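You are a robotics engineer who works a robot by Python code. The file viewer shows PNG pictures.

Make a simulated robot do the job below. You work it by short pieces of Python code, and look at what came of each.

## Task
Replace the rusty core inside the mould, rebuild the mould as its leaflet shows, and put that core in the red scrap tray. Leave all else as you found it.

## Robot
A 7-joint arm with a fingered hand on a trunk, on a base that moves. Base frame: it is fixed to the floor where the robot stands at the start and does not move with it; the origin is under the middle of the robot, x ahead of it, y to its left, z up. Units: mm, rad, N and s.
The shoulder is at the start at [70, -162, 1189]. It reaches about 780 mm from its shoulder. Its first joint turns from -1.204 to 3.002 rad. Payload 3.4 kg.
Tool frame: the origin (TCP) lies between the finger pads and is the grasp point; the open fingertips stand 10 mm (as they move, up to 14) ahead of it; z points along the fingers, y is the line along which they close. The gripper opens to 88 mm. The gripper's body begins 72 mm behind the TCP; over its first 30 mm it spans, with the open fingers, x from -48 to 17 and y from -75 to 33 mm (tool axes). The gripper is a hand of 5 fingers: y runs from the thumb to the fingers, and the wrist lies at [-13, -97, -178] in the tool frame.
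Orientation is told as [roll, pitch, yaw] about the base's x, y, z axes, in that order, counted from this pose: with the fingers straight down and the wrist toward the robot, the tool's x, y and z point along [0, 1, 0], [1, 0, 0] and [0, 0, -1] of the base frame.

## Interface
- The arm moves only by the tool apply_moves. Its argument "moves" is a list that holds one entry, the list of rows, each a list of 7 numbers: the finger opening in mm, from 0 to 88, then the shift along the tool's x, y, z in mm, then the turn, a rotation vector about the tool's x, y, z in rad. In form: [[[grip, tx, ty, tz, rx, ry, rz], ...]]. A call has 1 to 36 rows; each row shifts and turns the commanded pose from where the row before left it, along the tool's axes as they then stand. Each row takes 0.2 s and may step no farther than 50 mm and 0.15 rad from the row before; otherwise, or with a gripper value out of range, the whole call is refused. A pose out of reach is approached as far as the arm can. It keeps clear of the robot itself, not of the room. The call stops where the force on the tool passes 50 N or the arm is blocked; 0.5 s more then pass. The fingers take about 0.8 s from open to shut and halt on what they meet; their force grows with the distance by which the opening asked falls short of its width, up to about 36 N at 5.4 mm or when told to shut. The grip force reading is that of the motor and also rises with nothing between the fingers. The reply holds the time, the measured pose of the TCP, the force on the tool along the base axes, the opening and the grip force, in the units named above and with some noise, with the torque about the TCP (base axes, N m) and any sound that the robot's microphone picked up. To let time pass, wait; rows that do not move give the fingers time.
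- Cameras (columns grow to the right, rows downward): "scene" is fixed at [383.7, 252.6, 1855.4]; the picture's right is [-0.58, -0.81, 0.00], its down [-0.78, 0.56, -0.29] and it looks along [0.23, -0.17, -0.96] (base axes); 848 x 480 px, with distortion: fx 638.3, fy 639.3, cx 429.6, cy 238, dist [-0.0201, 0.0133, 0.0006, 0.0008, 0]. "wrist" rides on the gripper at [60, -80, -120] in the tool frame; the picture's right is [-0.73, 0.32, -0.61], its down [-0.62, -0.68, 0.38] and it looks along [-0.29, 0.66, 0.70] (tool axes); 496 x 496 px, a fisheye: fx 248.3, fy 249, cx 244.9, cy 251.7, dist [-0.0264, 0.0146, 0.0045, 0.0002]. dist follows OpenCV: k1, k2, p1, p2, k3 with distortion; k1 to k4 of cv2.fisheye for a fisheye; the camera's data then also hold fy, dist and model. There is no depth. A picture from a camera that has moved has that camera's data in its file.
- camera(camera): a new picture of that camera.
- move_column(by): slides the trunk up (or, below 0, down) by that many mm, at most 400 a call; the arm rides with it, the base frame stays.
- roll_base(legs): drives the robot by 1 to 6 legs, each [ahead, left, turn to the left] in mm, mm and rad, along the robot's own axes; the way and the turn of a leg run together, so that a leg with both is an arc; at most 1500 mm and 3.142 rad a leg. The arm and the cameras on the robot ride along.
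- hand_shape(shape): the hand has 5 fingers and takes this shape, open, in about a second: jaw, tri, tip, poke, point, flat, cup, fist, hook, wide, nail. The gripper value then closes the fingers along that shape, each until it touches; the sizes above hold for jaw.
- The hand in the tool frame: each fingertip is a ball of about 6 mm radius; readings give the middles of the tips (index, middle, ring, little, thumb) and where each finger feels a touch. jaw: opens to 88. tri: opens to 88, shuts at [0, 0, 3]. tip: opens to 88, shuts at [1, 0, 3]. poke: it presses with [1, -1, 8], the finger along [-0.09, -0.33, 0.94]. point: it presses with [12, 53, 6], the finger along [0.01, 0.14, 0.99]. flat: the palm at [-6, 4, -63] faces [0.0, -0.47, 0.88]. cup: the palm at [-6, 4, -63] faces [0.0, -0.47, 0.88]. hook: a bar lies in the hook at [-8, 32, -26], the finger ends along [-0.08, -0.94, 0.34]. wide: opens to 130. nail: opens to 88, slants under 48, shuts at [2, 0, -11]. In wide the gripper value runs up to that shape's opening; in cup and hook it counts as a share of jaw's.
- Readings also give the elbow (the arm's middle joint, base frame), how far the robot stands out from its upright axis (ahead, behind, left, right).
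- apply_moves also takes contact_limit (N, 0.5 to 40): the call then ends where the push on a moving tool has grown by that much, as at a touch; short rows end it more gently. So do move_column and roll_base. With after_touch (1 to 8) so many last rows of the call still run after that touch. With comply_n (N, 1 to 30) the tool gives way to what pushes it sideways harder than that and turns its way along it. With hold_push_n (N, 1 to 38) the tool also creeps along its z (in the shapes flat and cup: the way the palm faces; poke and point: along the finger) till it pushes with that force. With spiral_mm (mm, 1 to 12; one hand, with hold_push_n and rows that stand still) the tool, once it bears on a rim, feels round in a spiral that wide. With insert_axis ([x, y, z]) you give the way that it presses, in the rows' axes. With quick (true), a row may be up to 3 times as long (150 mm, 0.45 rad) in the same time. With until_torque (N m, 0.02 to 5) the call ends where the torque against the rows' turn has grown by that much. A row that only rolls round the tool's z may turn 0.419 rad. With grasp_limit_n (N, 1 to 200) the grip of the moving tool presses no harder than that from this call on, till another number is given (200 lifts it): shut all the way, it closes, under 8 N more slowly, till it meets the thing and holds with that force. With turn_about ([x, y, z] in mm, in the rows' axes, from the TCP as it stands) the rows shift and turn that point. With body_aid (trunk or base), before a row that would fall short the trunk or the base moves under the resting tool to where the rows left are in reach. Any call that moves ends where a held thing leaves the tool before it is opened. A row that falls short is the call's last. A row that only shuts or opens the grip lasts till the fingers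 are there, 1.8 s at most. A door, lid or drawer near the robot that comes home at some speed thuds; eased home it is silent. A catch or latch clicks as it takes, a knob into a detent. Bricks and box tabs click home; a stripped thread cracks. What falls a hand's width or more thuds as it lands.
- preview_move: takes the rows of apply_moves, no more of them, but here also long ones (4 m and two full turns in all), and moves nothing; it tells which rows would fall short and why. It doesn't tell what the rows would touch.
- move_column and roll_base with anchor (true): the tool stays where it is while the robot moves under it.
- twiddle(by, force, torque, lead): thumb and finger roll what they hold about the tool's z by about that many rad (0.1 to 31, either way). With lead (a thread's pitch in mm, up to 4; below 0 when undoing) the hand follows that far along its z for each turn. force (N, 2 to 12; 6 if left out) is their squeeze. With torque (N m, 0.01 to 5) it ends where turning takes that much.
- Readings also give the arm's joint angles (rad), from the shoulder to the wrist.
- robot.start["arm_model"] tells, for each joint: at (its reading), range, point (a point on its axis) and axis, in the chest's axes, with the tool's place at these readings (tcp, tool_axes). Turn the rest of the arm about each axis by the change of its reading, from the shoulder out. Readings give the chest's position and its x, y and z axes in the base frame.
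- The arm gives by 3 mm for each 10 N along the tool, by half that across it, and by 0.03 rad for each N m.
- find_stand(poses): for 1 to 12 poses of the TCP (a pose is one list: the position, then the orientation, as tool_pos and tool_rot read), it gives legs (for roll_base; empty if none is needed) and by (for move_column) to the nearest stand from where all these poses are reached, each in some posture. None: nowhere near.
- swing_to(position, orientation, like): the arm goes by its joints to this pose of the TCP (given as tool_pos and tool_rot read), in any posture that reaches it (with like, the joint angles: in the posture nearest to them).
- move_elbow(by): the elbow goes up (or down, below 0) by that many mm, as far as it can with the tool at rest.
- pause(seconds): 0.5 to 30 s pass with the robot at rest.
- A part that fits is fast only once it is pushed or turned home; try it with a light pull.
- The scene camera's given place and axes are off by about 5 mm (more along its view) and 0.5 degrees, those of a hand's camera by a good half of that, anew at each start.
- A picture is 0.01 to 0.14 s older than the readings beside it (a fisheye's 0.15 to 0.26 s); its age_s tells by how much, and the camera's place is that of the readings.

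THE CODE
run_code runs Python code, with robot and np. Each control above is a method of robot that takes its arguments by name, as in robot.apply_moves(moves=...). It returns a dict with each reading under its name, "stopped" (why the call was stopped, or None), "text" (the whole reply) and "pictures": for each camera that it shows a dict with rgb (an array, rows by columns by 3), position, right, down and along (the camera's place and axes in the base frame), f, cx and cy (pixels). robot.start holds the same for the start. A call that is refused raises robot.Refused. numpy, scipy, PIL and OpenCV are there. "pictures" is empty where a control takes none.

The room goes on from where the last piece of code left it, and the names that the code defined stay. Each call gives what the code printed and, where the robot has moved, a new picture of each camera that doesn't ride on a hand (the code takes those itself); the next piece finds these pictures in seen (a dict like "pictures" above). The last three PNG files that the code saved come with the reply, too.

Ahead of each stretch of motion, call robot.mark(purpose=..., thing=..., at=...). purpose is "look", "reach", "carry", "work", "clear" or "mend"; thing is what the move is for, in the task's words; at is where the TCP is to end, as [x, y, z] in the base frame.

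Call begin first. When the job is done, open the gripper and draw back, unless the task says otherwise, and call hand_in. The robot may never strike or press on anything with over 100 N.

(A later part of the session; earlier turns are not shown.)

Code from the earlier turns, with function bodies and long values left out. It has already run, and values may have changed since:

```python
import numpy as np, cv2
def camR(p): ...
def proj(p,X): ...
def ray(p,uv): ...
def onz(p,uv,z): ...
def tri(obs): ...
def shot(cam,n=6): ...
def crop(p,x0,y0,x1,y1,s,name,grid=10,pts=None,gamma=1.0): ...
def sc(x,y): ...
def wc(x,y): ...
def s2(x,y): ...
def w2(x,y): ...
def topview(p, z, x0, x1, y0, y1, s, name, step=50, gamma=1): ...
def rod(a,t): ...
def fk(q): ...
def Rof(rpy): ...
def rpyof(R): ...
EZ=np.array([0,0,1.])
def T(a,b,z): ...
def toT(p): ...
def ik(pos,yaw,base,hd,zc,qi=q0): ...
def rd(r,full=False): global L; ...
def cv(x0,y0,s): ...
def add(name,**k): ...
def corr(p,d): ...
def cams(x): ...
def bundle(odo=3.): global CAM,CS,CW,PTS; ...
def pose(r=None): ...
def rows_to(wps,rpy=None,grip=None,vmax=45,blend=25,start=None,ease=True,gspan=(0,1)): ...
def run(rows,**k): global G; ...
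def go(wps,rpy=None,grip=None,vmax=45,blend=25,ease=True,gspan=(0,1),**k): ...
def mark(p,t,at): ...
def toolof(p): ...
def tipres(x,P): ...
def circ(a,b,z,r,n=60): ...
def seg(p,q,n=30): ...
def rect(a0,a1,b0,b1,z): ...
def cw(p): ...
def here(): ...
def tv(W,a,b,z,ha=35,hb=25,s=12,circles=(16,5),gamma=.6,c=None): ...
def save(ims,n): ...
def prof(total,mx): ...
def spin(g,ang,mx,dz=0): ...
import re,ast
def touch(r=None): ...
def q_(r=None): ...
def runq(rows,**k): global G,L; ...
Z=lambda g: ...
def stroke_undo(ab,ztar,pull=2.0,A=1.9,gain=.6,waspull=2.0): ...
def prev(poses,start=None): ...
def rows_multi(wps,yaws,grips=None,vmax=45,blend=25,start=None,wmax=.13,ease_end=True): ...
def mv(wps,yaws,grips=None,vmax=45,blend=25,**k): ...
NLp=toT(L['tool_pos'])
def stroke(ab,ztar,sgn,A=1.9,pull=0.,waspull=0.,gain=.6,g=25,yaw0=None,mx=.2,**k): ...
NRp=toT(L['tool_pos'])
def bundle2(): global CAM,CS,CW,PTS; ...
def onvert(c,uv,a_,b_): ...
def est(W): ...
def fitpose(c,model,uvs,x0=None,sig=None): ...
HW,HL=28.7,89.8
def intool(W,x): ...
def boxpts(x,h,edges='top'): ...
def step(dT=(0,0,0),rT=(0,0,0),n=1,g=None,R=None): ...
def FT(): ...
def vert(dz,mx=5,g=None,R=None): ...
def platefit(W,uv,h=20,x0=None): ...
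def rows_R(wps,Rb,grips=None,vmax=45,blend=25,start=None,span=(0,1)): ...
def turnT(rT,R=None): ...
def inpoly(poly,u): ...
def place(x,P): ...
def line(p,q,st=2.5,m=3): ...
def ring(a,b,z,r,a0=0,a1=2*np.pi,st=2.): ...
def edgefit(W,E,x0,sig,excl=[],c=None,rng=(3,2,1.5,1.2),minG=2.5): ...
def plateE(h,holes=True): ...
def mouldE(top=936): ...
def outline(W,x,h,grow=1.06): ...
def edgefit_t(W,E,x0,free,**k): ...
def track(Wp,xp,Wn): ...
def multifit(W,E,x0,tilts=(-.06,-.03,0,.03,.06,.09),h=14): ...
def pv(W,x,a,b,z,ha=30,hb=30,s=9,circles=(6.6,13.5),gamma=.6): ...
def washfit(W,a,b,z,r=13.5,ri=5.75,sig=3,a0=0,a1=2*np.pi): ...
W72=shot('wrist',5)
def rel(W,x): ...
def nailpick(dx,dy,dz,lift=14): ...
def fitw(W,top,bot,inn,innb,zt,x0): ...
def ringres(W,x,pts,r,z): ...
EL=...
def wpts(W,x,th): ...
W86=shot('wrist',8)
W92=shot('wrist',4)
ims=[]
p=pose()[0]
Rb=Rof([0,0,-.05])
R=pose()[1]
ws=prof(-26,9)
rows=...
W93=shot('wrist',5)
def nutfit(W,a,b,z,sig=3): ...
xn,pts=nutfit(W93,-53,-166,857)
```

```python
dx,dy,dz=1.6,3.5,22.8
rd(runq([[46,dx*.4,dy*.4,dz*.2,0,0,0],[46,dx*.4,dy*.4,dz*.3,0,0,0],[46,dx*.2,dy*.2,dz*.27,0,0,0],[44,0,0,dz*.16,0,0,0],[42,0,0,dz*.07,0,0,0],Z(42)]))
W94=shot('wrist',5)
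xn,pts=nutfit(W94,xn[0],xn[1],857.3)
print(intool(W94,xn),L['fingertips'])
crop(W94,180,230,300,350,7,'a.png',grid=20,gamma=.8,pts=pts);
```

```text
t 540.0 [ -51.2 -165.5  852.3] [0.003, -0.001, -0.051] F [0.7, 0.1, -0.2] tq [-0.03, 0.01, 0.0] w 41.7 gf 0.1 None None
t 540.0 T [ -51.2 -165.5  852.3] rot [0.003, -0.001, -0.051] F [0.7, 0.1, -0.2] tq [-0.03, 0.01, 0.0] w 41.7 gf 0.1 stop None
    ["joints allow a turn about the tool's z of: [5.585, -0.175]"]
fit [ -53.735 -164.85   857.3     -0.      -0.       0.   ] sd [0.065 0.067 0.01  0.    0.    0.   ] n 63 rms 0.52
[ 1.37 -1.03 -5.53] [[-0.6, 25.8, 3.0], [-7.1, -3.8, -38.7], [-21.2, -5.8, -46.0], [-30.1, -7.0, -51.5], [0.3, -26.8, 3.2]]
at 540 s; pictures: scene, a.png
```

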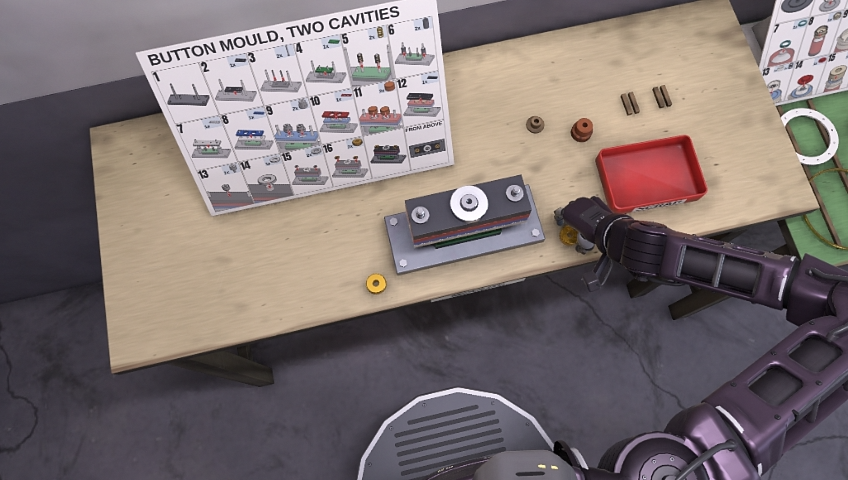

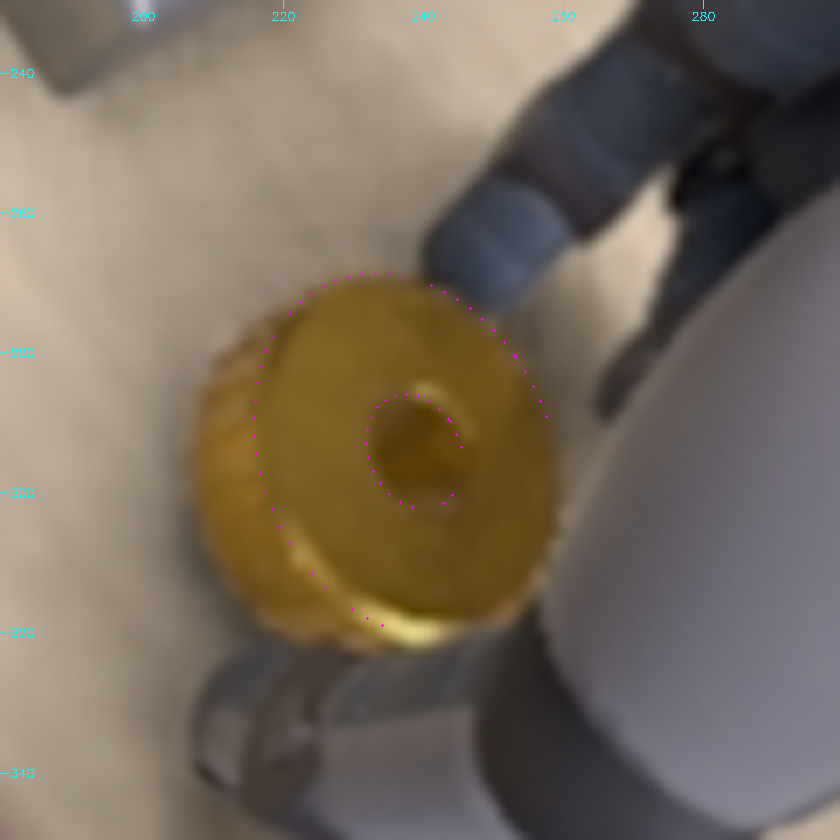

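```python
rd(runq([Z(24),Z(24)],grasp_limit_n=12));print(L['fingertips'])
if L['gripper_force']>6:
    mark('carry','right nut',T(-1.5,-70.3,991))
    p=pose()[0];Rb=Rof([0,0,.2])
    rows=rows_R([p+EZ*120,T(-35,-135,1022),T(-1,-71,1022),T(-1,-71,1013)],Rb,vmax=38,blend=[30,20,8],span=(.55,1))+vert(-6,3,g=24,R=Rb)+[Z(24)]*2
    rd(runq(rows));print(L['fingertips'])
    W95=shot('wrist',8)
    crop(W95,170,230,290,350,7,'a.png',grid=10,gamma=.6,pts=proj(cw(W95),np.array(circ(-1.5,-70.3,974.3,13.2,40)+circ(-1.5,-70.3,974.3,5,20)+circ(-1.5,-70.3,992.8,5,20))));
```

```text
t 541.6 [ -51.2 -165.6  852.1] [0.003, -0.001, -0.051] F [-0.15, 0.01, 0.06] tq [0.0, -0.01, 0.03] w 28.0 gf 12.0 [[0.1, 16.0, 2.7], None, None, None, [1.4, -16.2, 1.8]] None
t 541.6 T [ -51.2 -165.6  852.1] rot [0.003, -0.001, -0.051] F [-0.1, -0.4, -0.4] tq [0.0, -0.01, 0.03] w 28.0 gf 12.0 stop None
    ['mean force: [-0.15, 0.01, 0.06]', 'touch: [[0.1, 16.0, 2.7], -, -, -, [1.4, -16.2, 1.8]]', "joints allow a turn about the tool's z of: [5.585, -0.175]"]
[[1.6, 19.0, 2.6], [-7.1, -2.8, -46.0], [-21.1, -6.1, -50.8], [-30.1, -6.8, -55.7], [-0.1, -20.0, 1.5]]
t 545.1 [  -1.4  -70.1 1006.7] [-0.007, 0.004, 0.198] F [0.21, 0.21, -0.99] tq [-0.03, 0.0, 0.01] w 28.0 gf 11.7 [[1.0, 16.6, 3.0], None, None, None, [0.7, -14.1, 2.5]] None
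t 545.1 T [  -1.4  -70.1 1006.7] rot [-0.007, 0.004, 0.198] F [0.3, 0.0, -1.1] tq [-0.03, 0.0, 0.01] w 28.0 gf 11.7 stop None
    ['mean force: [0.21, 0.21, -0.99]', 'touch: [[1.0, 16.6, 3.0], -, -, -, [0.7, -14.1, 2.5]]', "joints allow a turn about the tool's z of: [2.269, -0.175]"]
[[1.6, 19.0, 2.6], [-6.6, -2.2, -49.1], [-20.9, -3.5, -54.8], [-31.5, -5.7, -59.0], [0.9, -19.5, 2.2]]
at 545 s; pictures: scene, a.png
```

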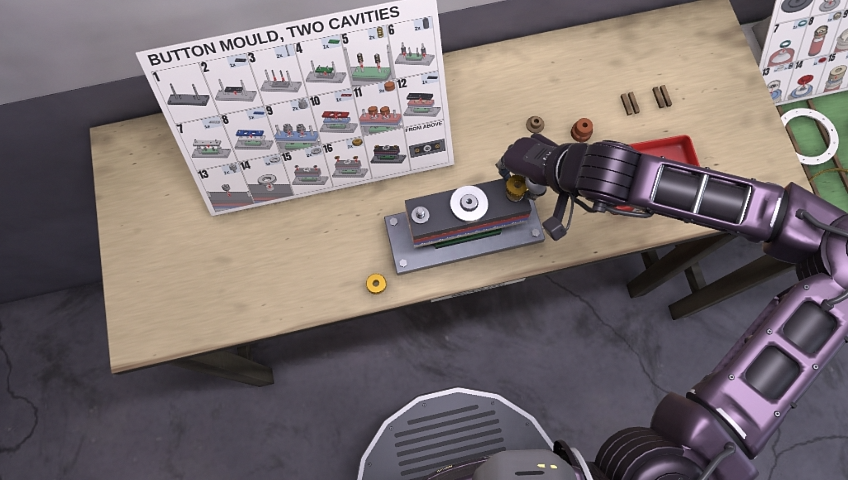

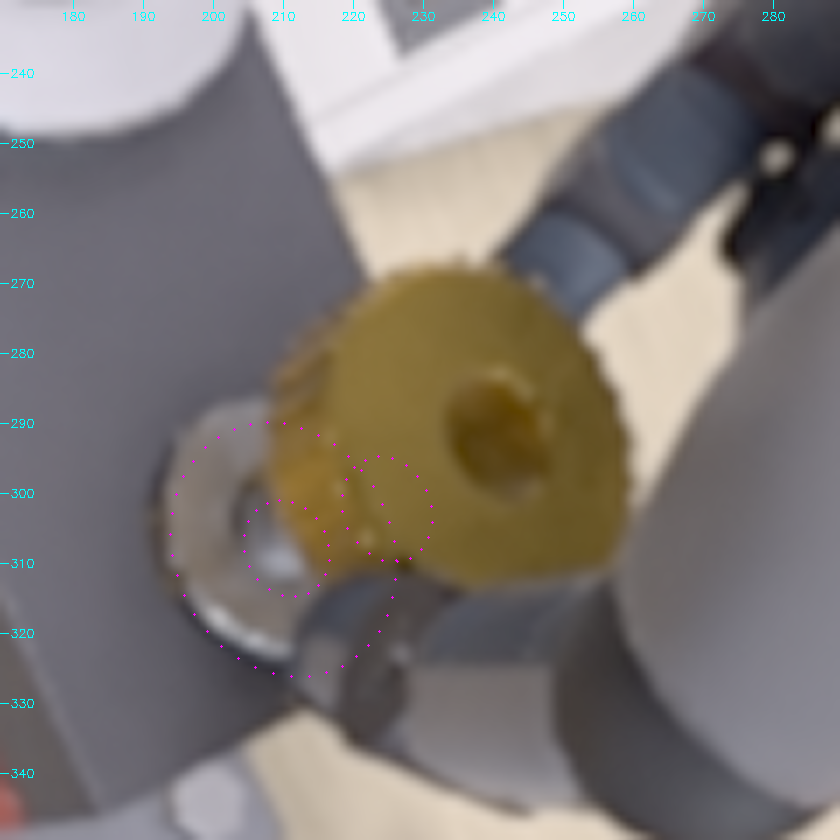

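```python
pt=toT(toolof(W95)[0]);print(pt)
xn,p1=nutfit(W95,pt[0],pt[1],pt[2]+5.3);print('nut in tool',intool(W95,xn))
xw,p2=edgefit(W95,ring(0,0,0,13.2,st=1.2,a0=1.2,a1=3.8),[-1,-69.5,974.5,0,0,0],[2,2,.01,1e-4,1e-4,1e-4],rng=(2.5,1.5,1.2));print('washer in tool',intool(W95,xw))
EQ2=line((-HW,-HL,0),(-HW,20,0))+line((HW,-25,0),(HW,-62,0))+line((-HW,-HL,0),(-HW+22,-HL,0))+line((-HW,-70,-20),(-HW,60,-20))+line((-HW,-70,-34),(-HW,60,-34))+line((-HW,HL,0),(HW,HL,0))
xp,p3=edgefit(W95,EQ2,[-1.5,2.3,969.8,0,0,0],[2,2,.5,.002,.002,.004],rng=(3,2,1.5,1.2))
st=toT(place(xp,np.array([[0,-72.3,23.]]))[0]);print('stud',st,intool(W95,st))
crop(W95,150,220,290,360,7,'a.png',grid=10,gamma=.6,pts=np.r_[p1,p2,p3,proj(cw(W95),np.array(circ(xn[0],xn[1],xn[2]-15.5,16,50)))]);
```

```text
[  -1.75874127  -69.36582034 1005.7808199 ]
fit [  -1.924  -67.863 1011.081   -0.      -0.      -0.   ] sd [0.068 0.073 0.01  0.    0.    0.   ] n 61 rms 0.52
nut in tool [ 1.32  0.67 -5.31]
fit [ -1.302 -67.909 974.5     0.      0.      0.   ] sd [0.103 0.085 0.01  0.    0.    0.   ] n 29 rms 0.34
washer in tool [ 1.04  1.39 31.27]
fit [ -2.323   3.056 970.188   0.001   0.     -0.001] sd [0.087 0.155 0.172 0.002 0.001 0.001] n 168 rms 0.38
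stud [ -2.42121233 -69.26363124 993.12651841] [ 0.49 -0.41 12.66]
at 545 s; pictures: a.png
```

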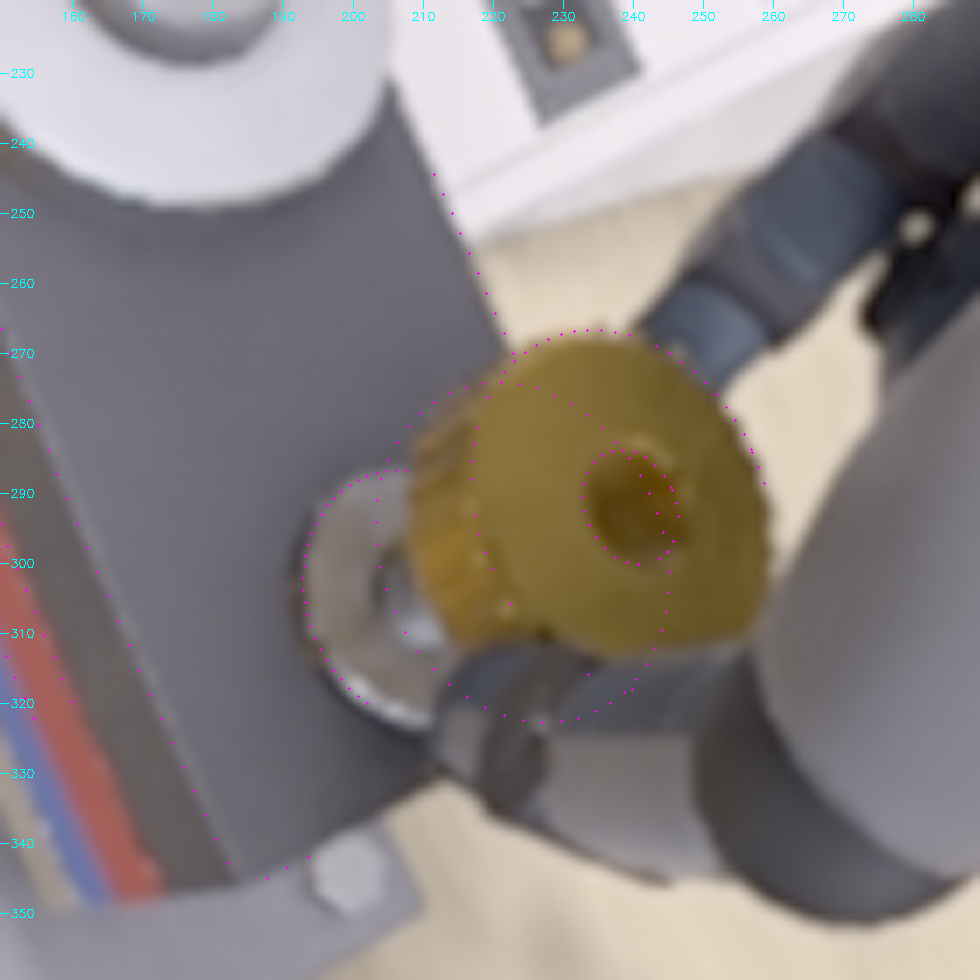

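```python
R=pose()[1]
rows=[[24,-.3,-.3,1.5,0,0,0]]+step((0,0,-6),n=4,g=24,R=R)+vert(-10,2.5,g=24,R=R)
rd(runq(rows,contact_limit=3.5));FT()
W96=shot('wrist',5)
crop(W96,170,230,290,350,7,'a.png',grid=10,gamma=.6);
```

```text
t 548.0 [ -0.9 -72.5 990.9] [-0.005, 0.004, 0.198] F [0.1, -0.9, 1.7] tq [0.02, -0.02, -0.03] w 28.0 gf 11.6 [[-0.3, 16.3, 2.7], None, None, None, [1.5, -14.4, 2.4]] stopped in row 10: the force on the tool changed by as much as was asked; the commanded pose now lies on the row's line, as far along as the tool got
t 548.0 T [ -0.9 -72.5 990.9] rot [-0.005, 0.004, 0.198] F [0.1, -0.9, 1.7] tq [0.02, -0.02, -0.03] w 28.0 gf 11.6 stop stopped in row 10: the force on the tool changed by as much as was asked; the commanded pose now lies on the row's line, as far along as the tool got
    ['touch: [[-0.3, 16.3, 2.7], -, -, -, [1.5, -14.4, 2.4]]', "joints allow a turn about the tool's z of: [2.443, -0.175]", "stopped in row 10: the force on the tool changed by as much as was asked; the commanded pose now lies on the row's line, as far along as the tool got"]
   F(e1,e2,z) [ 0.4 -0.8  1.7] T [ 0.03 -0.01 -0.03]
at 548 s; pictures: scene, a.png
```

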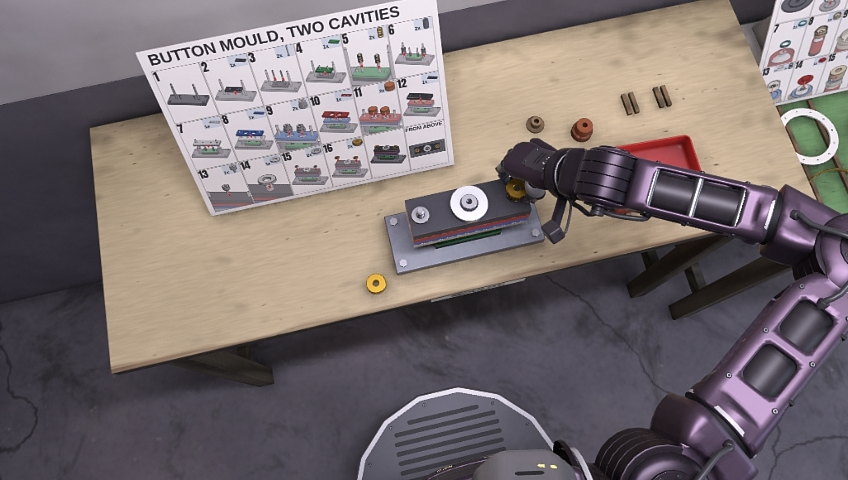

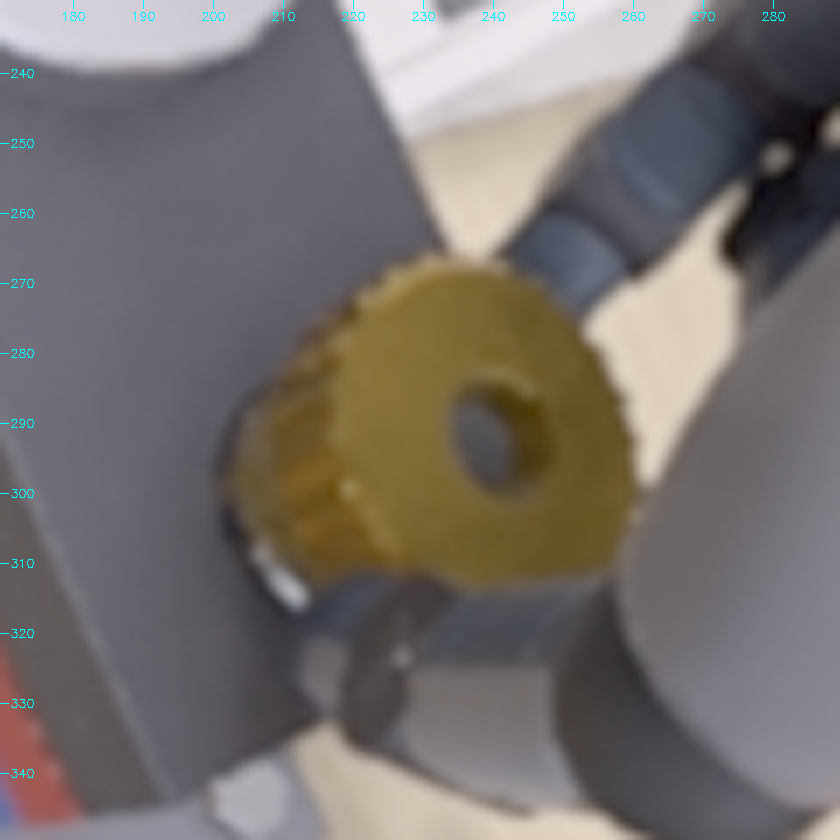

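```python
mark('work','right nut',T(-1.2,-71.5,985))
rd(runq(spin(24,2.1,.2,dz=.6),until_torque=.15));FT()
ABR=(-1.3,-71.2)
zt=990.6
for i in range(2):
    zt-=.5
    stroke(ABR,zt,+1,A=2.1,g=24,yaw0=.2,mx=.24,until_torque=.15,grasp_limit_n=14);rd(L);FT()
    if L['stopped']: break
W97=shot('wrist',5)
crop(W97,170,230,290,350,7,'a.png',grid=10,gamma=.6);
```

```text
t 550.9 [ -1.6 -71.4 991. ] [-0.003, 0.0, -1.901] F [-1.2, 2.1, 0.9] tq [0.01, 0.0, 0.02] w 26.0 gf 12.5 [[-0.9, 14.5, 3.2], None, None, None, [1.8, -15.5, 1.3]] None
t 550.9 T [ -1.6 -71.4 991. ] rot [-0.003, 0.0, -1.901] F [-1.2, 2.1, 0.9] tq [0.01, 0.0, 0.02] w 26.0 gf 12.5 stop None
    ['touch: [[-0.9, 14.5, 3.2], -, -, -, [1.8, -15.5, 1.3]]', "joints allow a turn about the tool's z of: [0.349, -2.094]"]
   F(e1,e2,z) [-1.9  1.5  0.9] T [0.01 0.   0.02]
t 557.3 [ -2.1 -72.1 988.8] [0.0, 0.001, -1.899] F [0.1, 1.3, -0.5] tq [-0.02, 0.02, 0.01] w 26.8 gf 14.1 [[-0.5, 14.3, 2.8], None, None, None, [-0.4, -16.0, 2.0]] None
t 557.3 T [ -2.1 -72.1 988.8] rot [0.0, 0.001, -1.899] F [0.1, 1.3, -0.5] tq [-0.02, 0.02, 0.01] w 26.8 gf 14.1 stop None
    ['touch: [[-0.5, 14.3, 2.8], -, -, -, [-0.4, -16.0, 2.0]]', "joints allow a turn about the tool's z of: [0.349, -2.094]"]
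   F(e1,e2,z) [-0.4  1.2 -0.5] T [-0.03  0.01  0.01]
t 563.6 [ -2.5 -72.1 989. ] [-0.003, -0.004, -1.898] F [-1.8, 0.7, 0.1] tq [-0.05, 0.0, 0.01] w 25.4 gf 7.7 [[-0.2, 14.8, 2.7], None, None, None, [-0.6, -16.7, 1.8]] None
t 563.6 T [ -2.5 -72.1 989. ] rot [-0.003, -0.004, -1.898] F [-1.8, 0.7, 0.1] tq [-0.05, 0.0, 0.01] w 25.4 gf 7.7 stop None
    ['touch: [[-0.2, 14.8, 2.7], -, -, -, [-0.6, -16.7, 1.8]]', "joints allow a turn about the tool's z of: [0.349, -2.094]"]
   F(e1,e2,z) [-1.9 -0.   0.1] T [-0.05 -0.02  0.01]
at 564 s; pictures: scene, a.png
```

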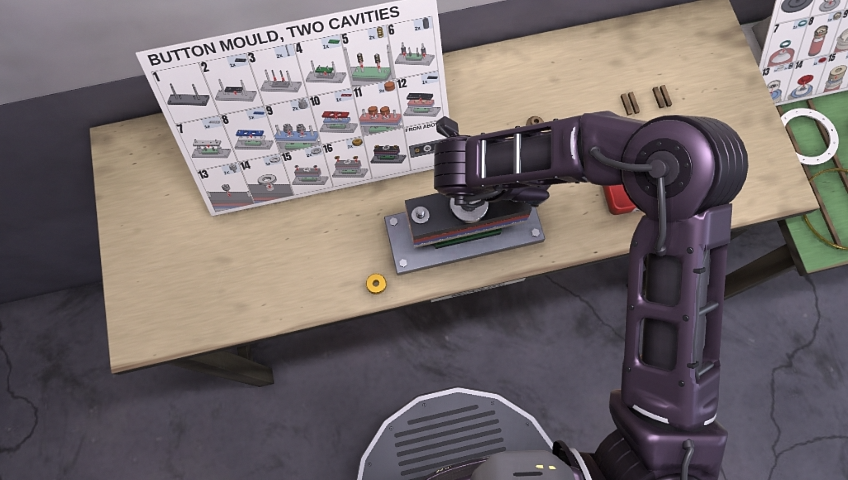

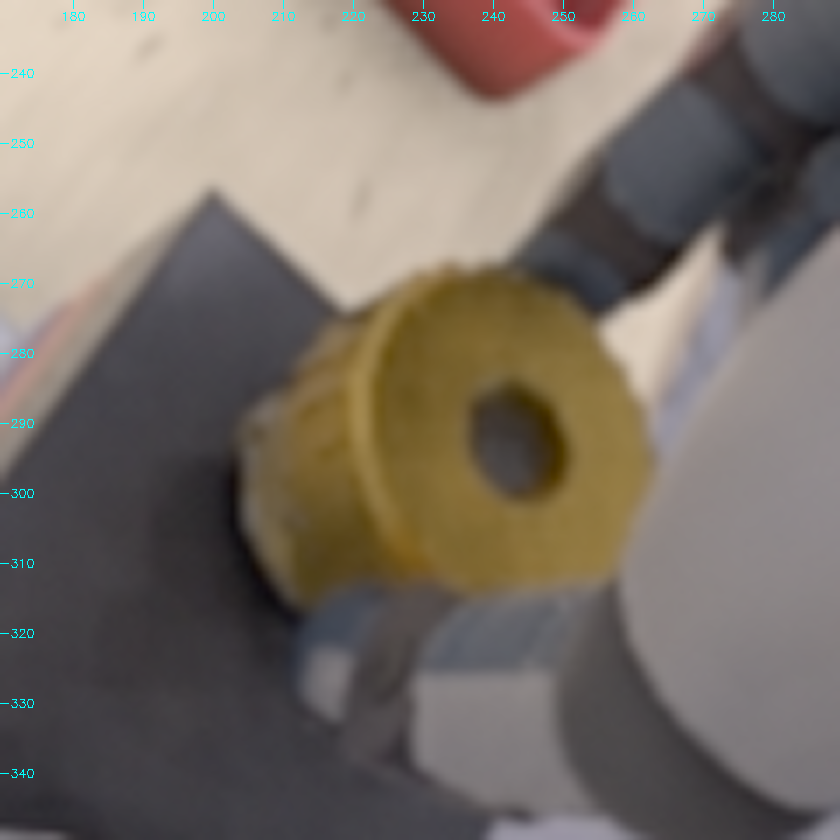

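```python
for i in range(11):
    zt=max(zt-.5,985.6)
    stroke(ABR,zt,+1,A=2.1,g=22,yaw0=.2,mx=.26,until_torque=.15,grasp_limit_n=14);FT()
    if L['stopped']: print(L['stopped']);break
W98=shot('wrist',5)
crop(W98,170,230,290,350,7,'a.png',grid=10,gamma=.6);
```

```text
t 569.6 [ -0.2 -71.4 987.6] [-0.002, -0.008, -1.902] F [-2.3, 0.6, 0.9] tq [-0.01, 0.04, 0.06] w 25.4 gf 13.9 [[-0.1, 14.9, 2.5], None, None, None, [-1.1, -15.3, 2.6]] None
   F(e1,e2,z) [-2.4 -0.3  0.9] T [-0.02  0.03  0.06]
t 575.7 [ -1.3 -70.6 987.2] [0.002, -0.001, -1.897] F [-1.2, -1.2, 0.4] tq [-0.07, 0.07, 0.02] w 25.0 gf 13.7 [[0.4, 14.2, 3.9], None, None, None, [-0.2, -15.9, 1.3]] None
   F(e1,e2,z) [-0.6 -1.6  0.4] T [-0.09  0.04  0.02]
t 581.8 [ -1.1 -70.2 987.6] [0.0, -0.005, -1.906] F [-2.4, -1.8, 1.5] tq [0.0, -0.01, 0.01] w 26.1 gf 14.5 [[1.2, 16.5, 3.0], None, None, None, [0.8, -15.1, 2.3]] None
   F(e1,e2,z) [-1.5 -2.6  1.5] T [ 0.   -0.01  0.01]
t 587.8 [ -1.9 -71.4 985.4] [0.003, -0.002, -1.894] F [-0.6, 0.9, 0.3] tq [0.03, 0.01, 0.07] w 26.8 gf 14.0 [[-1.4, 14.7, 2.5], None, None, None, [-0.8, -16.1, 1.4]] None
   F(e1,e2,z) [-0.9  0.6  0.3] T [0.02 0.02 0.07]
t 593.9 [  0.3 -70.9 986.8] [0.003, 0.003, -1.907] F [-0.4, 0.0, 1.6] tq [-0.03, 0.03, 0.04] w 26.8 gf 14.1 [[-0.2, 15.2, 2.7], None, None, None, [-0.9, -16.1, 1.6]] None
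   F(e1,e2,z) [-0.4 -0.2  1.6] T [-0.04  0.02  0.04]
t 600.0 [ -1.2 -71.3 984.5] [-0.004, 0.005, -1.895] F [0.2, 0.3, 0.4] tq [-0.03, 0.03, -0.01] w 26.4 gf 13.6 [[0.4, 14.8, 3.0], None, None, None, [-1.5, -15.8, 2.0]] None
   F(e1,e2,z) [0.1 0.4 0.4] T [-0.04  0.02 -0.01]
t 606.2 [ -1.9 -71.2 985.5] [0.002, -0.002, -1.902] F [-0.9, 0.4, 0.4] tq [0.0, -0.01, 0.05] w 25.2 gf 13.4 [[0.1, 15.3, 2.7], None, None, None, [0.5, -15.9, 2.1]] None
   F(e1,e2,z) [-1.   0.   0.4] T [ 0.   -0.01  0.05]
t 612.4 [ -1.3 -70.9 985.5] [0.002, 0.0, -1.9] F [-0.3, 0.9, -0.6] tq [0.01, 0.02, 0.07] w 25.3 gf 13.9 [[-0.1, 14.8, 3.3], None, None, None, [0.7, -16.5, 2.3]] None
   F(e1,e2,z) [-0.6  0.7 -0.6] T [0.   0.02 0.07]
t 618.2 [ -1.8 -72.6 984.6] [-0.007, -0.005, -1.895] F [-3.6, 1.9, -0.4] tq [0.0, 0.04, 0.05] w 25.6 gf 13.9 [[1.6, 14.9, 3.7], None, None, None, [2.0, -16.8, 1.7]] None
   F(e1,e2,z) [-4.1  0.4 -0.4] T [-0.02  0.04  0.05]
t 623.9 [ -4.  -72.7 984.6] [0.004, 0.002, -1.201] F [-4.2, 1.3, -0.7] tq [0.03, 0.03, 0.13] w 24.4 gf 14.4 [[0.3, 14.6, 3.4], None, None, None, [1.5, -16.0, 2.1]] stopped in row 18: the torque grew by the amount asked; the commanded pose is now the measured one
   F(e1,e2,z) [-4.4 -0.4 -0.7] T [0.02 0.04 0.13]
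stopped in row 18: the torque grew by the amount asked; the commanded pose is now the measured one
at 624 s; pictures: scene, a.png
```

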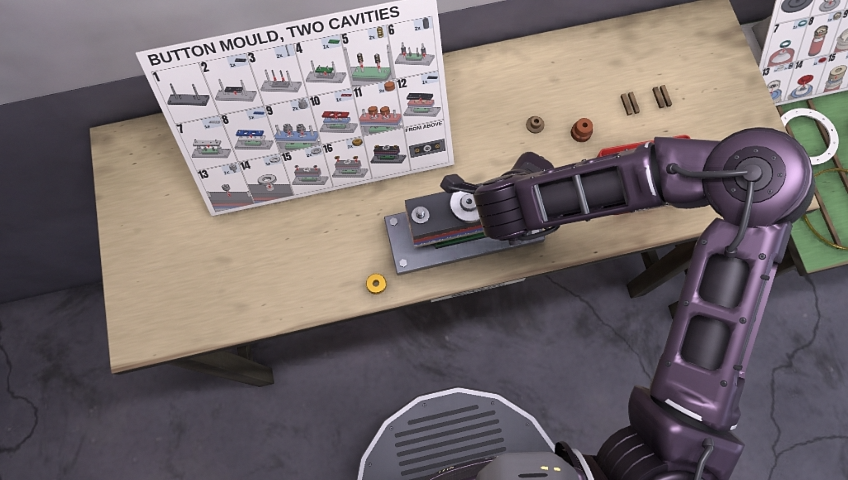

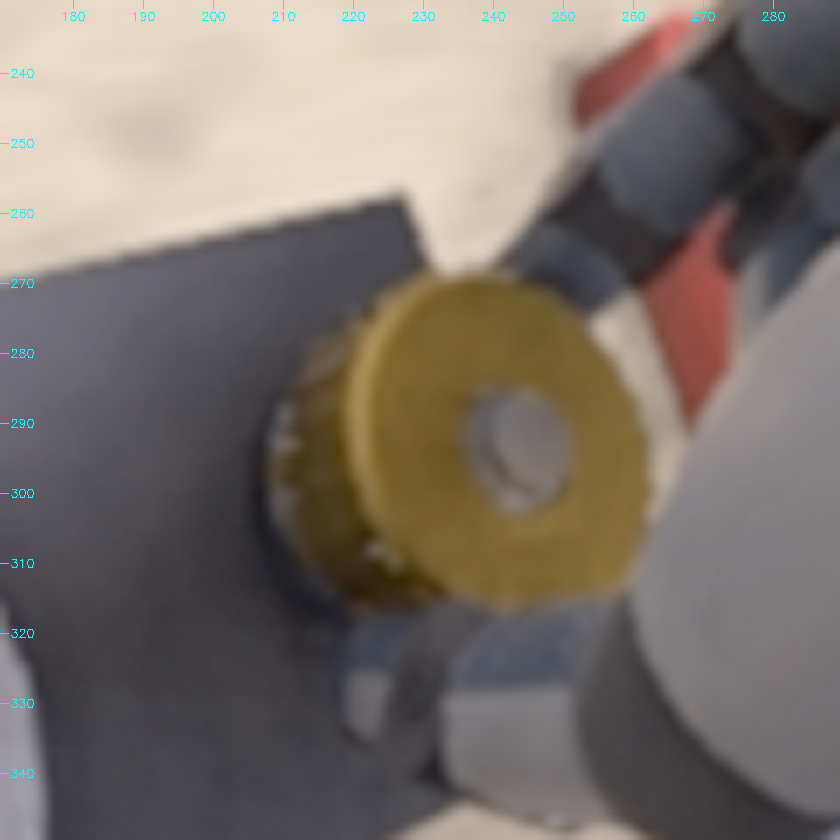

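```python
rows=step((-.8,0,0),g=10)+[Z(10)]+[[10,0,0,0,0,0,.05]]*13
rd(runq(rows,until_torque=.22,grasp_limit_n=26));FT()
W99=shot('wrist',5)
save([crop(W98,190,250,280,340,7,None,grid=10,gamma=.6),crop(W99,190,250,280,340,7,None,grid=10,gamma=.6)],'a.png')
```

```text
t 627.5 [-10.8 -72.4 984.6] [-0.007, -0.003, -1.659] F [-15.3, 5.0, 0.6] tq [0.03, 0.0, 0.18] w 19.4 gf 26.2 [[1.1, 13.3, 2.9], None, None, None, [4.2, -14.1, 2.7]] stopped in row 12: the torque grew by the amount asked; the commanded pose is now the measured one
t 627.5 T [-10.8 -72.4 984.6] rot [-0.007, -0.003, -1.659] F [-15.3, 5.0, 0.6] tq [0.03, 0.0, 0.18] w 19.4 gf 26.2 stop stopped in row 12: the torque grew by the amount asked; the commanded pose is now the measured one
    ['touch: [[1.1, 13.3, 2.9], -, -, -, [4.2, -14.1, 2.7]]', "joints allow a turn about the tool's z of: [0.524, -1.745]", 'stopped in row 12: the torque grew by the amount asked; the commanded pose is now the measured one']
   F(e1,e2,z) [-16.   -1.2   0.6] T [0.03 0.01 0.18]
at 627 s; pictures: scene, a.png
```

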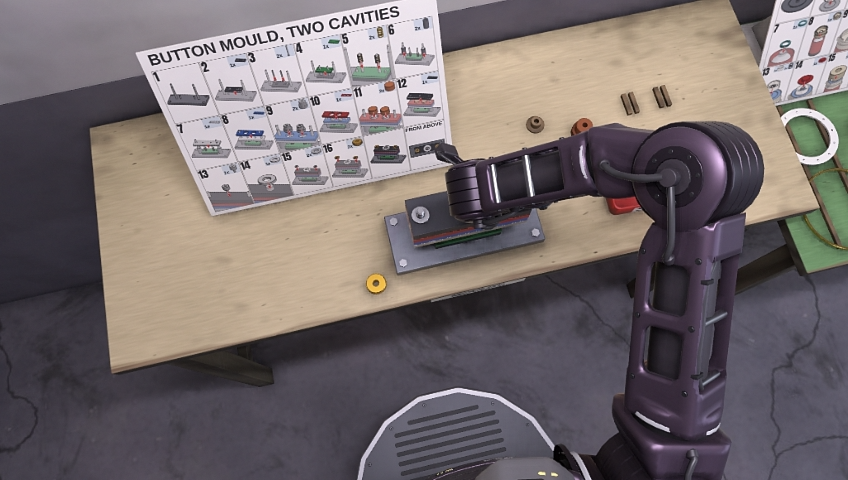

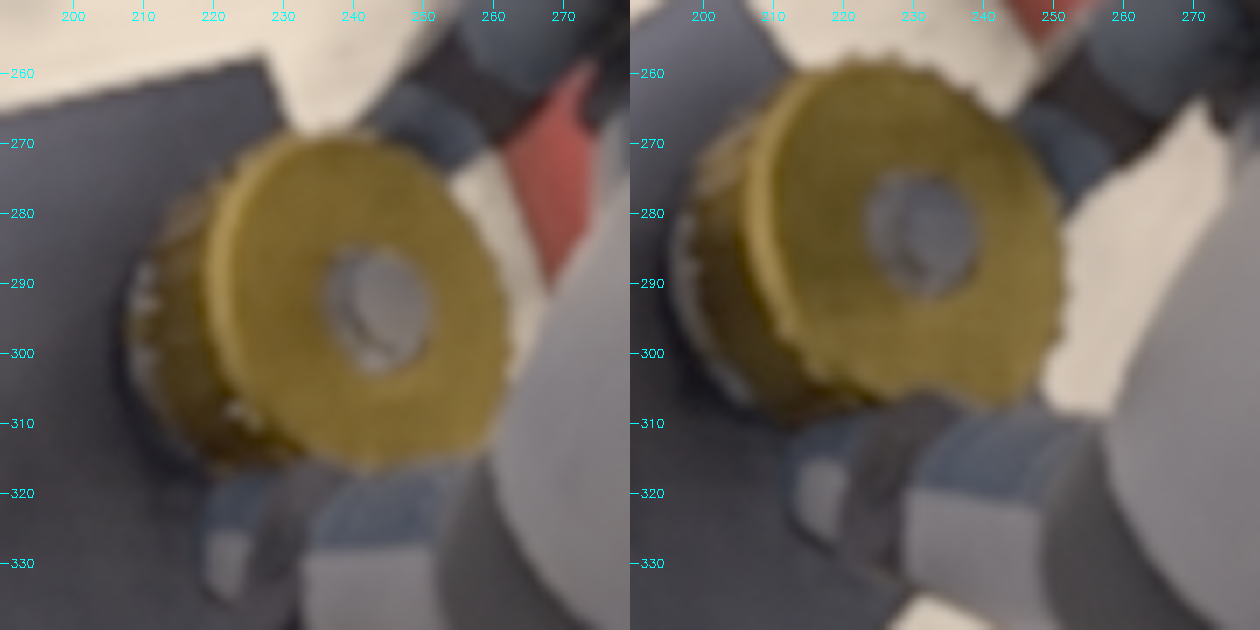

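```python
mark('clear','right nut',T(-10,-72,1025))
rd(runq([Z(46)]))
mark('reach','left nut',T(-60,165.5,852.5))
p=pose()[0];Rb=Rof([0,0,-.05])
prev([(T(-10,-72,1025),-1.6),(T(-40,60,1025),-.8),(T(-60,166,1000),-.05),(T(-60,166,852),-.05)])
rows=rows_R([p+EZ*42,T(-55,150,1027),T(-60,166,960),T(-60,166,884)],Rb,vmax=42,blend=[12,35,25],span=(.08,.85))+vert(-10,5,g=46,R=Rb)+[Z(46)]*2
print(len(rows))
rd(runq(rows))
W100=shot('wrist',5)
xn,pts=nutfit(W100,-60,165.5,857.3)
print(intool(W100,xn))
crop(W100,160,220,320,380,5,'a.png',grid=20,gamma=.8,pts=pts);
```

```text
t 630.2 [ -7.1 -73.5 982.7] [-0.007, 0.001, -1.66] F [-9.19, -10.33, 3.49] tq [0.01, -0.01, 0.01] w 47.0 gf 0.1 None None
t 630.2 T [ -7.1 -73.5 982.7] rot [-0.007, 0.001, -1.66] F [-1.0, -0.3, -0.8] tq [0.01, -0.01, 0.01] w 47.0 gf 0.1 stop None
    ['mean force: [-9.19, -10.33, 3.49]', "joints allow a turn about the tool's z of: [0.524, -1.745]"]
every row is in reach

23
t 634.9 [-54.8 168.1 874.5] [-0.006, -0.003, -0.051] F [-0.08, 0.12, -0.08] tq [-0.01, 0.0, -0.05] w 45.2 gf 0.1 None None
t 634.9 T [-54.8 168.1 874.5] rot [-0.006, -0.003, -0.051] F [0.1, 0.7, 0.4] tq [-0.01, 0.0, -0.05] w 45.2 gf 0.1 stop None
    ['mean force: [-0.08, 0.12, -0.08]', "joints allow a turn about the tool's z of: [1.745, -1.396]"]
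fit [-61.269 163.658 857.299   0.      0.      0.   ] sd [0.074 0.079 0.01  0.    0.    0.   ] n 53 rms 0.55
[-1.95 -6.68 14.78]
at 635 s; pictures: scene, a.png
```

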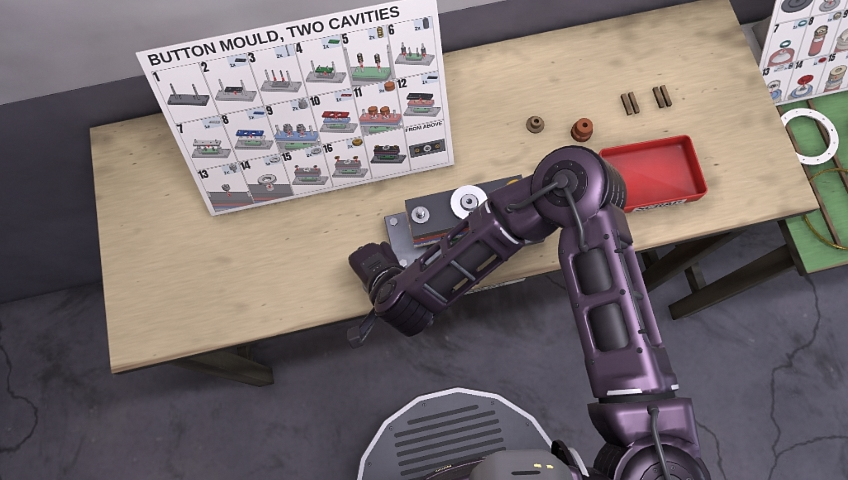

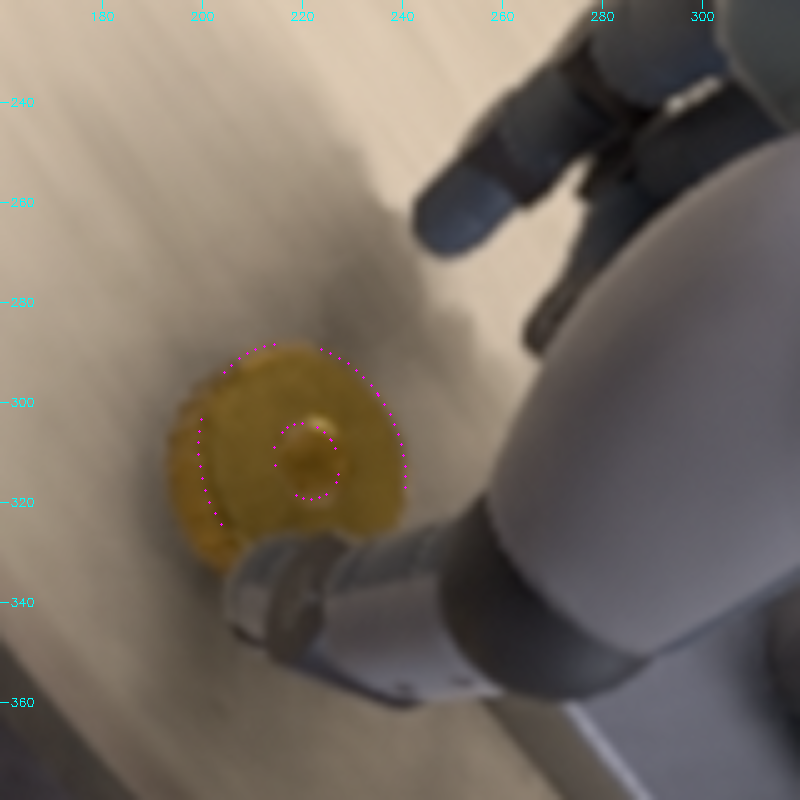

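```python
dx,dy,dz=-2.7,-6.0,21.
rd(runq([[46,dx*.5,dy*.5,dz*.1,0,0,0],[46,dx*.4,dy*.4,dz*.27,0,0,0],[46,dx*.1,dy*.1,dz*.33,0,0,0],[44,0,0,dz*.22,0,0,0],[42,0,0,dz*.08,0,0,0],Z(42)]))
W101=shot('wrist',5)
xn,pts=nutfit(W101,-60.5,164.5,857.3)
print(intool(W101,xn),L['fingertips'])
crop(W101,180,230,300,350,7,'a.png',grid=20,gamma=.8,pts=pts);
```

```text
t 636.4 [-60.6 162.8 854.4] [-0.006, -0.003, -0.051] F [-0.2, -0.4, 0.5] tq [0.01, -0.02, 0.01] w 42.1 gf 0.1 None None
t 636.4 T [-60.6 162.8 854.4] rot [-0.006, -0.003, -0.051] F [-0.2, -0.4, 0.5] tq [0.01, -0.02, 0.01] w 42.1 gf 0.1 stop None
    ["joints allow a turn about the tool's z of: [1.745, -1.396]"]
fit [-58.01  163.666 857.299  -0.      0.     -0.   ] sd [0.089 0.078 0.01  0.    0.    0.   ] n 49 rms 0.56
[-1.59  2.04 -3.81] [[0.3, 27.3, 3.4], [-6.8, -2.9, -39.9], [-20.7, -6.7, -46.2], [-30.1, -6.6, -51.8], [0.6, -28.5, 1.7]]
at 636 s; pictures: scene, a.png
```

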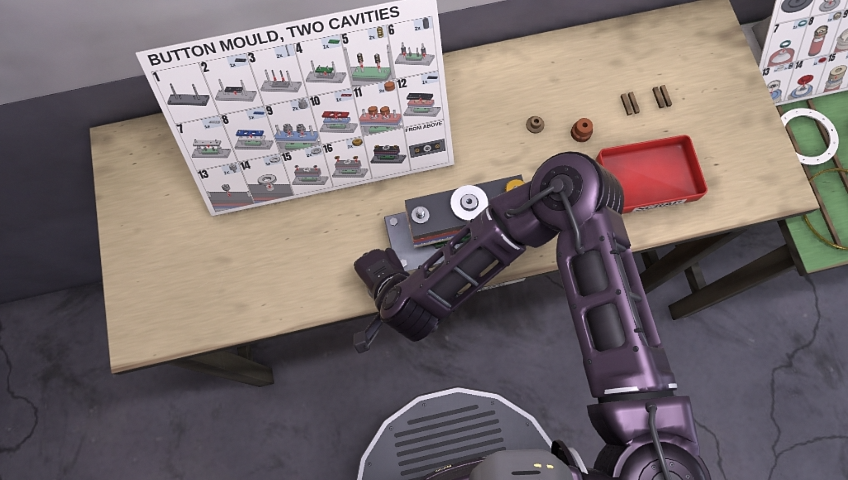

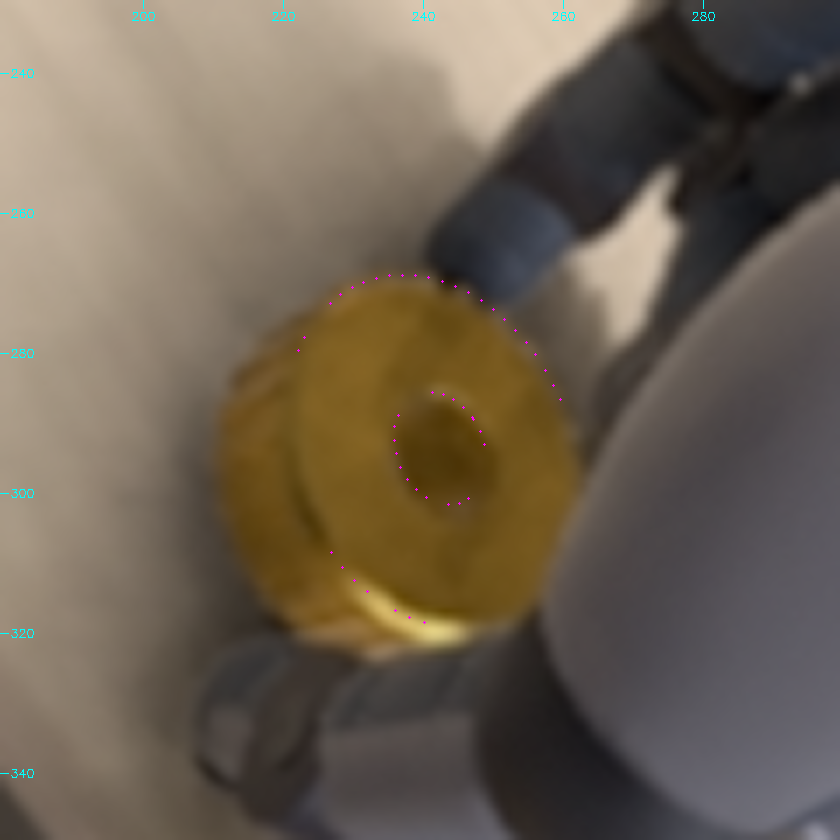

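```python
rd(runq([[40,-1.9,.8,1.3,0,0,0],Z(24),Z(24)],grasp_limit_n=12));print(L['fingertips'])
zN=toT(pose()[0])[2]
if L['gripper_force']>6:
    mark('carry','left nut',T(-1.5,74.6,991))
    p=pose()[0];Rb=Rof([0,0,.25])
    rows=rows_R([p+EZ*130,T(-35,130,1024),T(-1.5,74.6,1024),T(-1.5,74.6,1014)],Rb,vmax=38,blend=[30,20,8],span=(.3,.9))+vert(-6,3,g=24,R=Rb)+[Z(24)]*2
    rd(runq(rows));print(L['fingertips'])
    W102=shot('wrist',8)
    pt=toT(toolof(W102)[0]);print(pt)
    xn,p1=nutfit(W102,pt[0],pt[1],pt[2]+857.4-zN);print('nut in tool',intool(W102,xn))
    xw,p2=edgefit(W102,ring(0,0,0,13.2,st=1.2,a0=1.2,a1=3.8),[-1.8,75,974.5,0,0,0],[2,2,.01,1e-4,1e-4,1e-4],rng=(3,2,1.5,1.2));print('washer in tool',intool(W102,xw))
    xp,p3=edgefit(W102,EL,[-1.5,2.3,969.8,0,0,0],[2,2,.5,.002,.002,.004],rng=(3,2,1.5,1.2))
    st=toT(place(xp,np.array([[0,72.3,23.]]))[0]);print('stud',st,intool(W102,st))
    crop(W102,150,230,290,370,7,'a.png',grid=10,gamma=.6,pts=np.r_[p1,p2,p3]);
```

```text
t 637.9 [-58.  162.3 850.9] [-0.006, -0.003, -0.051] F [0.13, 0.15, 0.3] tq [0.02, 0.01, -0.02] w 28.2 gf 12.2 [[0.2, 15.2, 2.6], None, None, None, [-0.1, -15.7, 2.4]] None
t 637.9 T [-58.  162.3 850.9] rot [-0.006, -0.003, -0.051] F [-0.5, -0.3, 0.2] tq [0.02, 0.01, -0.02] w 28.2 gf 12.2 stop None
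    ['mean force: [0.13, 0.15, 0.3]', 'touch: [[0.2, 15.2, 2.6], -, -, -, [-0.1, -15.7, 2.4]]', "joints allow a turn about the tool's z of: [1.745, -1.396]"]
[[0.3, 17.3, 3.0], [-6.9, -3.1, -46.2], [-21.3, -5.7, -52.0], [-29.4, -6.9, -56.5], [0.0, -20.9, 1.8]]
t 640.7 [  -1.7   72.8 1010. ] [0.005, -0.001, 0.25] F [-0.15, -0.24, -0.93] tq [-0.02, 0.03, 0.0] w 27.2 gf 11.8 [[1.7, 14.4, 3.0], None, None, None, [1.7, -16.4, 1.3]] None
t 640.7 T [  -1.7   72.8 1010. ] rot [0.005, -0.001, 0.25] F [0.1, 0.7, -1.7] tq [-0.02, 0.03, 0.0] w 27.2 gf 11.8 stop None
    ['mean force: [-0.15, -0.24, -0.93]', 'touch: [[1.7, 14.4, 3.0], -, -, -, [1.7, -16.4, 1.3]]', "joints allow a turn about the tool's z of: [2.269, -0.175]"]
[[0.8, 18.1, 3.4], [-7.0, -1.9, -50.8], [-22.9, -3.6, -55.2], [-30.8, -5.7, -59.4], [2.0, -20.3, 2.6]]
[  -1.7316391    74.56172594 1009.19628034]
fit [  -2.598   75.497 1015.696    0.       0.       0.   ] sd [0.072 0.062 0.01  0.    0.    0.   ] n 58 rms 0.48
nut in tool [ 1.3  -0.12 -6.49]
fit [ -1.394  74.939 974.5     0.     -0.      0.   ] sd [0.115 0.113 0.01  0.    0.    0.   ] n 29 rms 0.44
washer in tool [-0.07  0.46 34.7 ]
fit [ -1.527   2.305 970.12    0.      0.      0.   ] sd [0.247 0.103 0.57  0.002 0.002 0.002] n 93 rms 0.3
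stud [ -1.54823107  74.60454269 993.12226958] [-0.15  0.16 16.07]
at 641 s; pictures: scene, a.png
```

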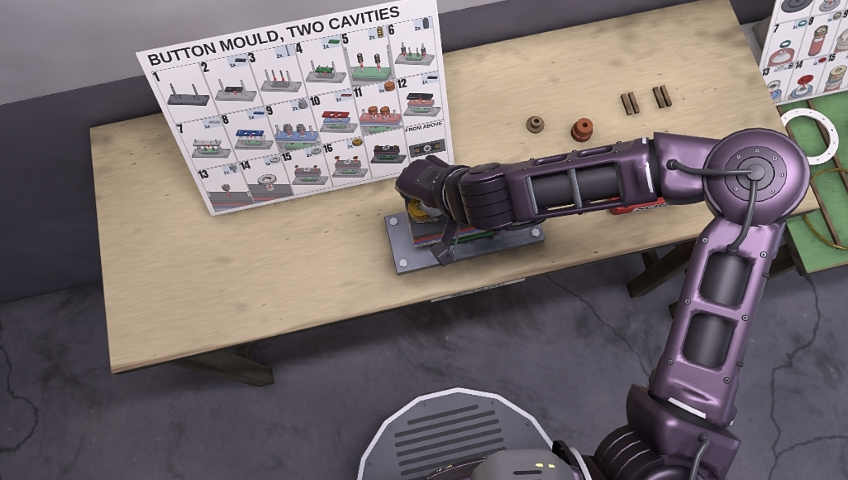

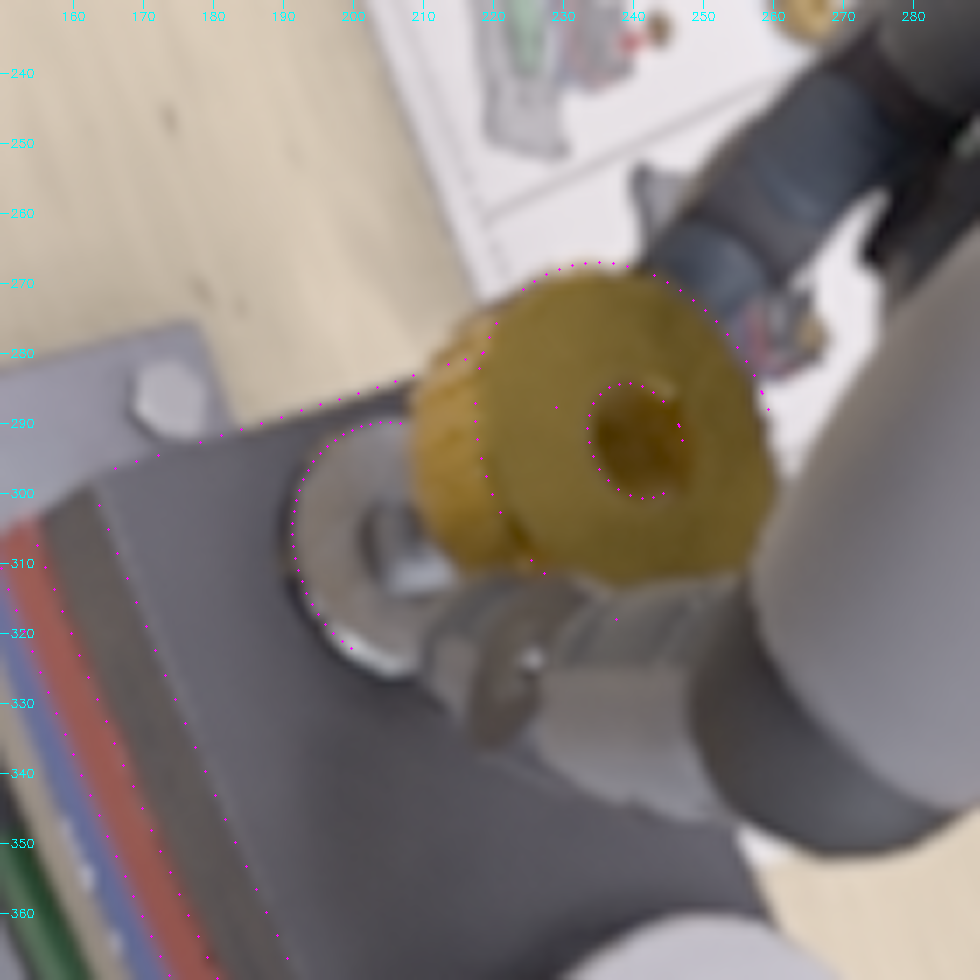

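```python
R=pose()[1]
rows=[[24,-.6,.15,2,0,0,0],[24,-.5,.15,2.5,0,0,0]]+step((0,0,-6),n=4,g=24,R=R)+vert(-12,2.5,g=24,R=R)
rd(runq(rows,contact_limit=3.5));FT()
W103=shot('wrist',5)
crop(W103,170,230,290,350,7,'a.png',grid=10,gamma=.6);
```

```text
t 643.6 [ -0.8  73.3 991.5] [0.003, -0.003, 0.25] F [0.7, -1.0, 0.8] tq [0.0, -0.06, 0.0] w 26.5 gf 11.3 [[-0.2, 15.4, 3.2], None, None, None, [0.1, -15.3, 2.5]] stopped in row 12: the force on the tool changed by as much as was asked; the commanded pose now lies on the row's line, as far along as the tool got
t 643.6 T [ -0.8  73.3 991.5] rot [0.003, -0.003, 0.25] F [0.7, -1.0, 0.8] tq [0.0, -0.06, 0.0] w 26.5 gf 11.3 stop stopped in row 12: the force on the tool changed by as much as was asked; the commanded pose now lies on the row's line, as far along as the tool got
    ['touch: [[-0.2, 15.4, 3.2], -, -, -, [0.1, -15.3, 2.5]]', "joints allow a turn about the tool's z of: [2.443, -0.349]", "stopped in row 12: the force on the tool changed by as much as was asked; the commanded pose now lies on the row's line, as far along as the tool got"]
   F(e1,e2,z) [ 1.  -0.7  0.8] T [ 0.02 -0.06  0.  ]
at 644 s; pictures: scene, a.png
```

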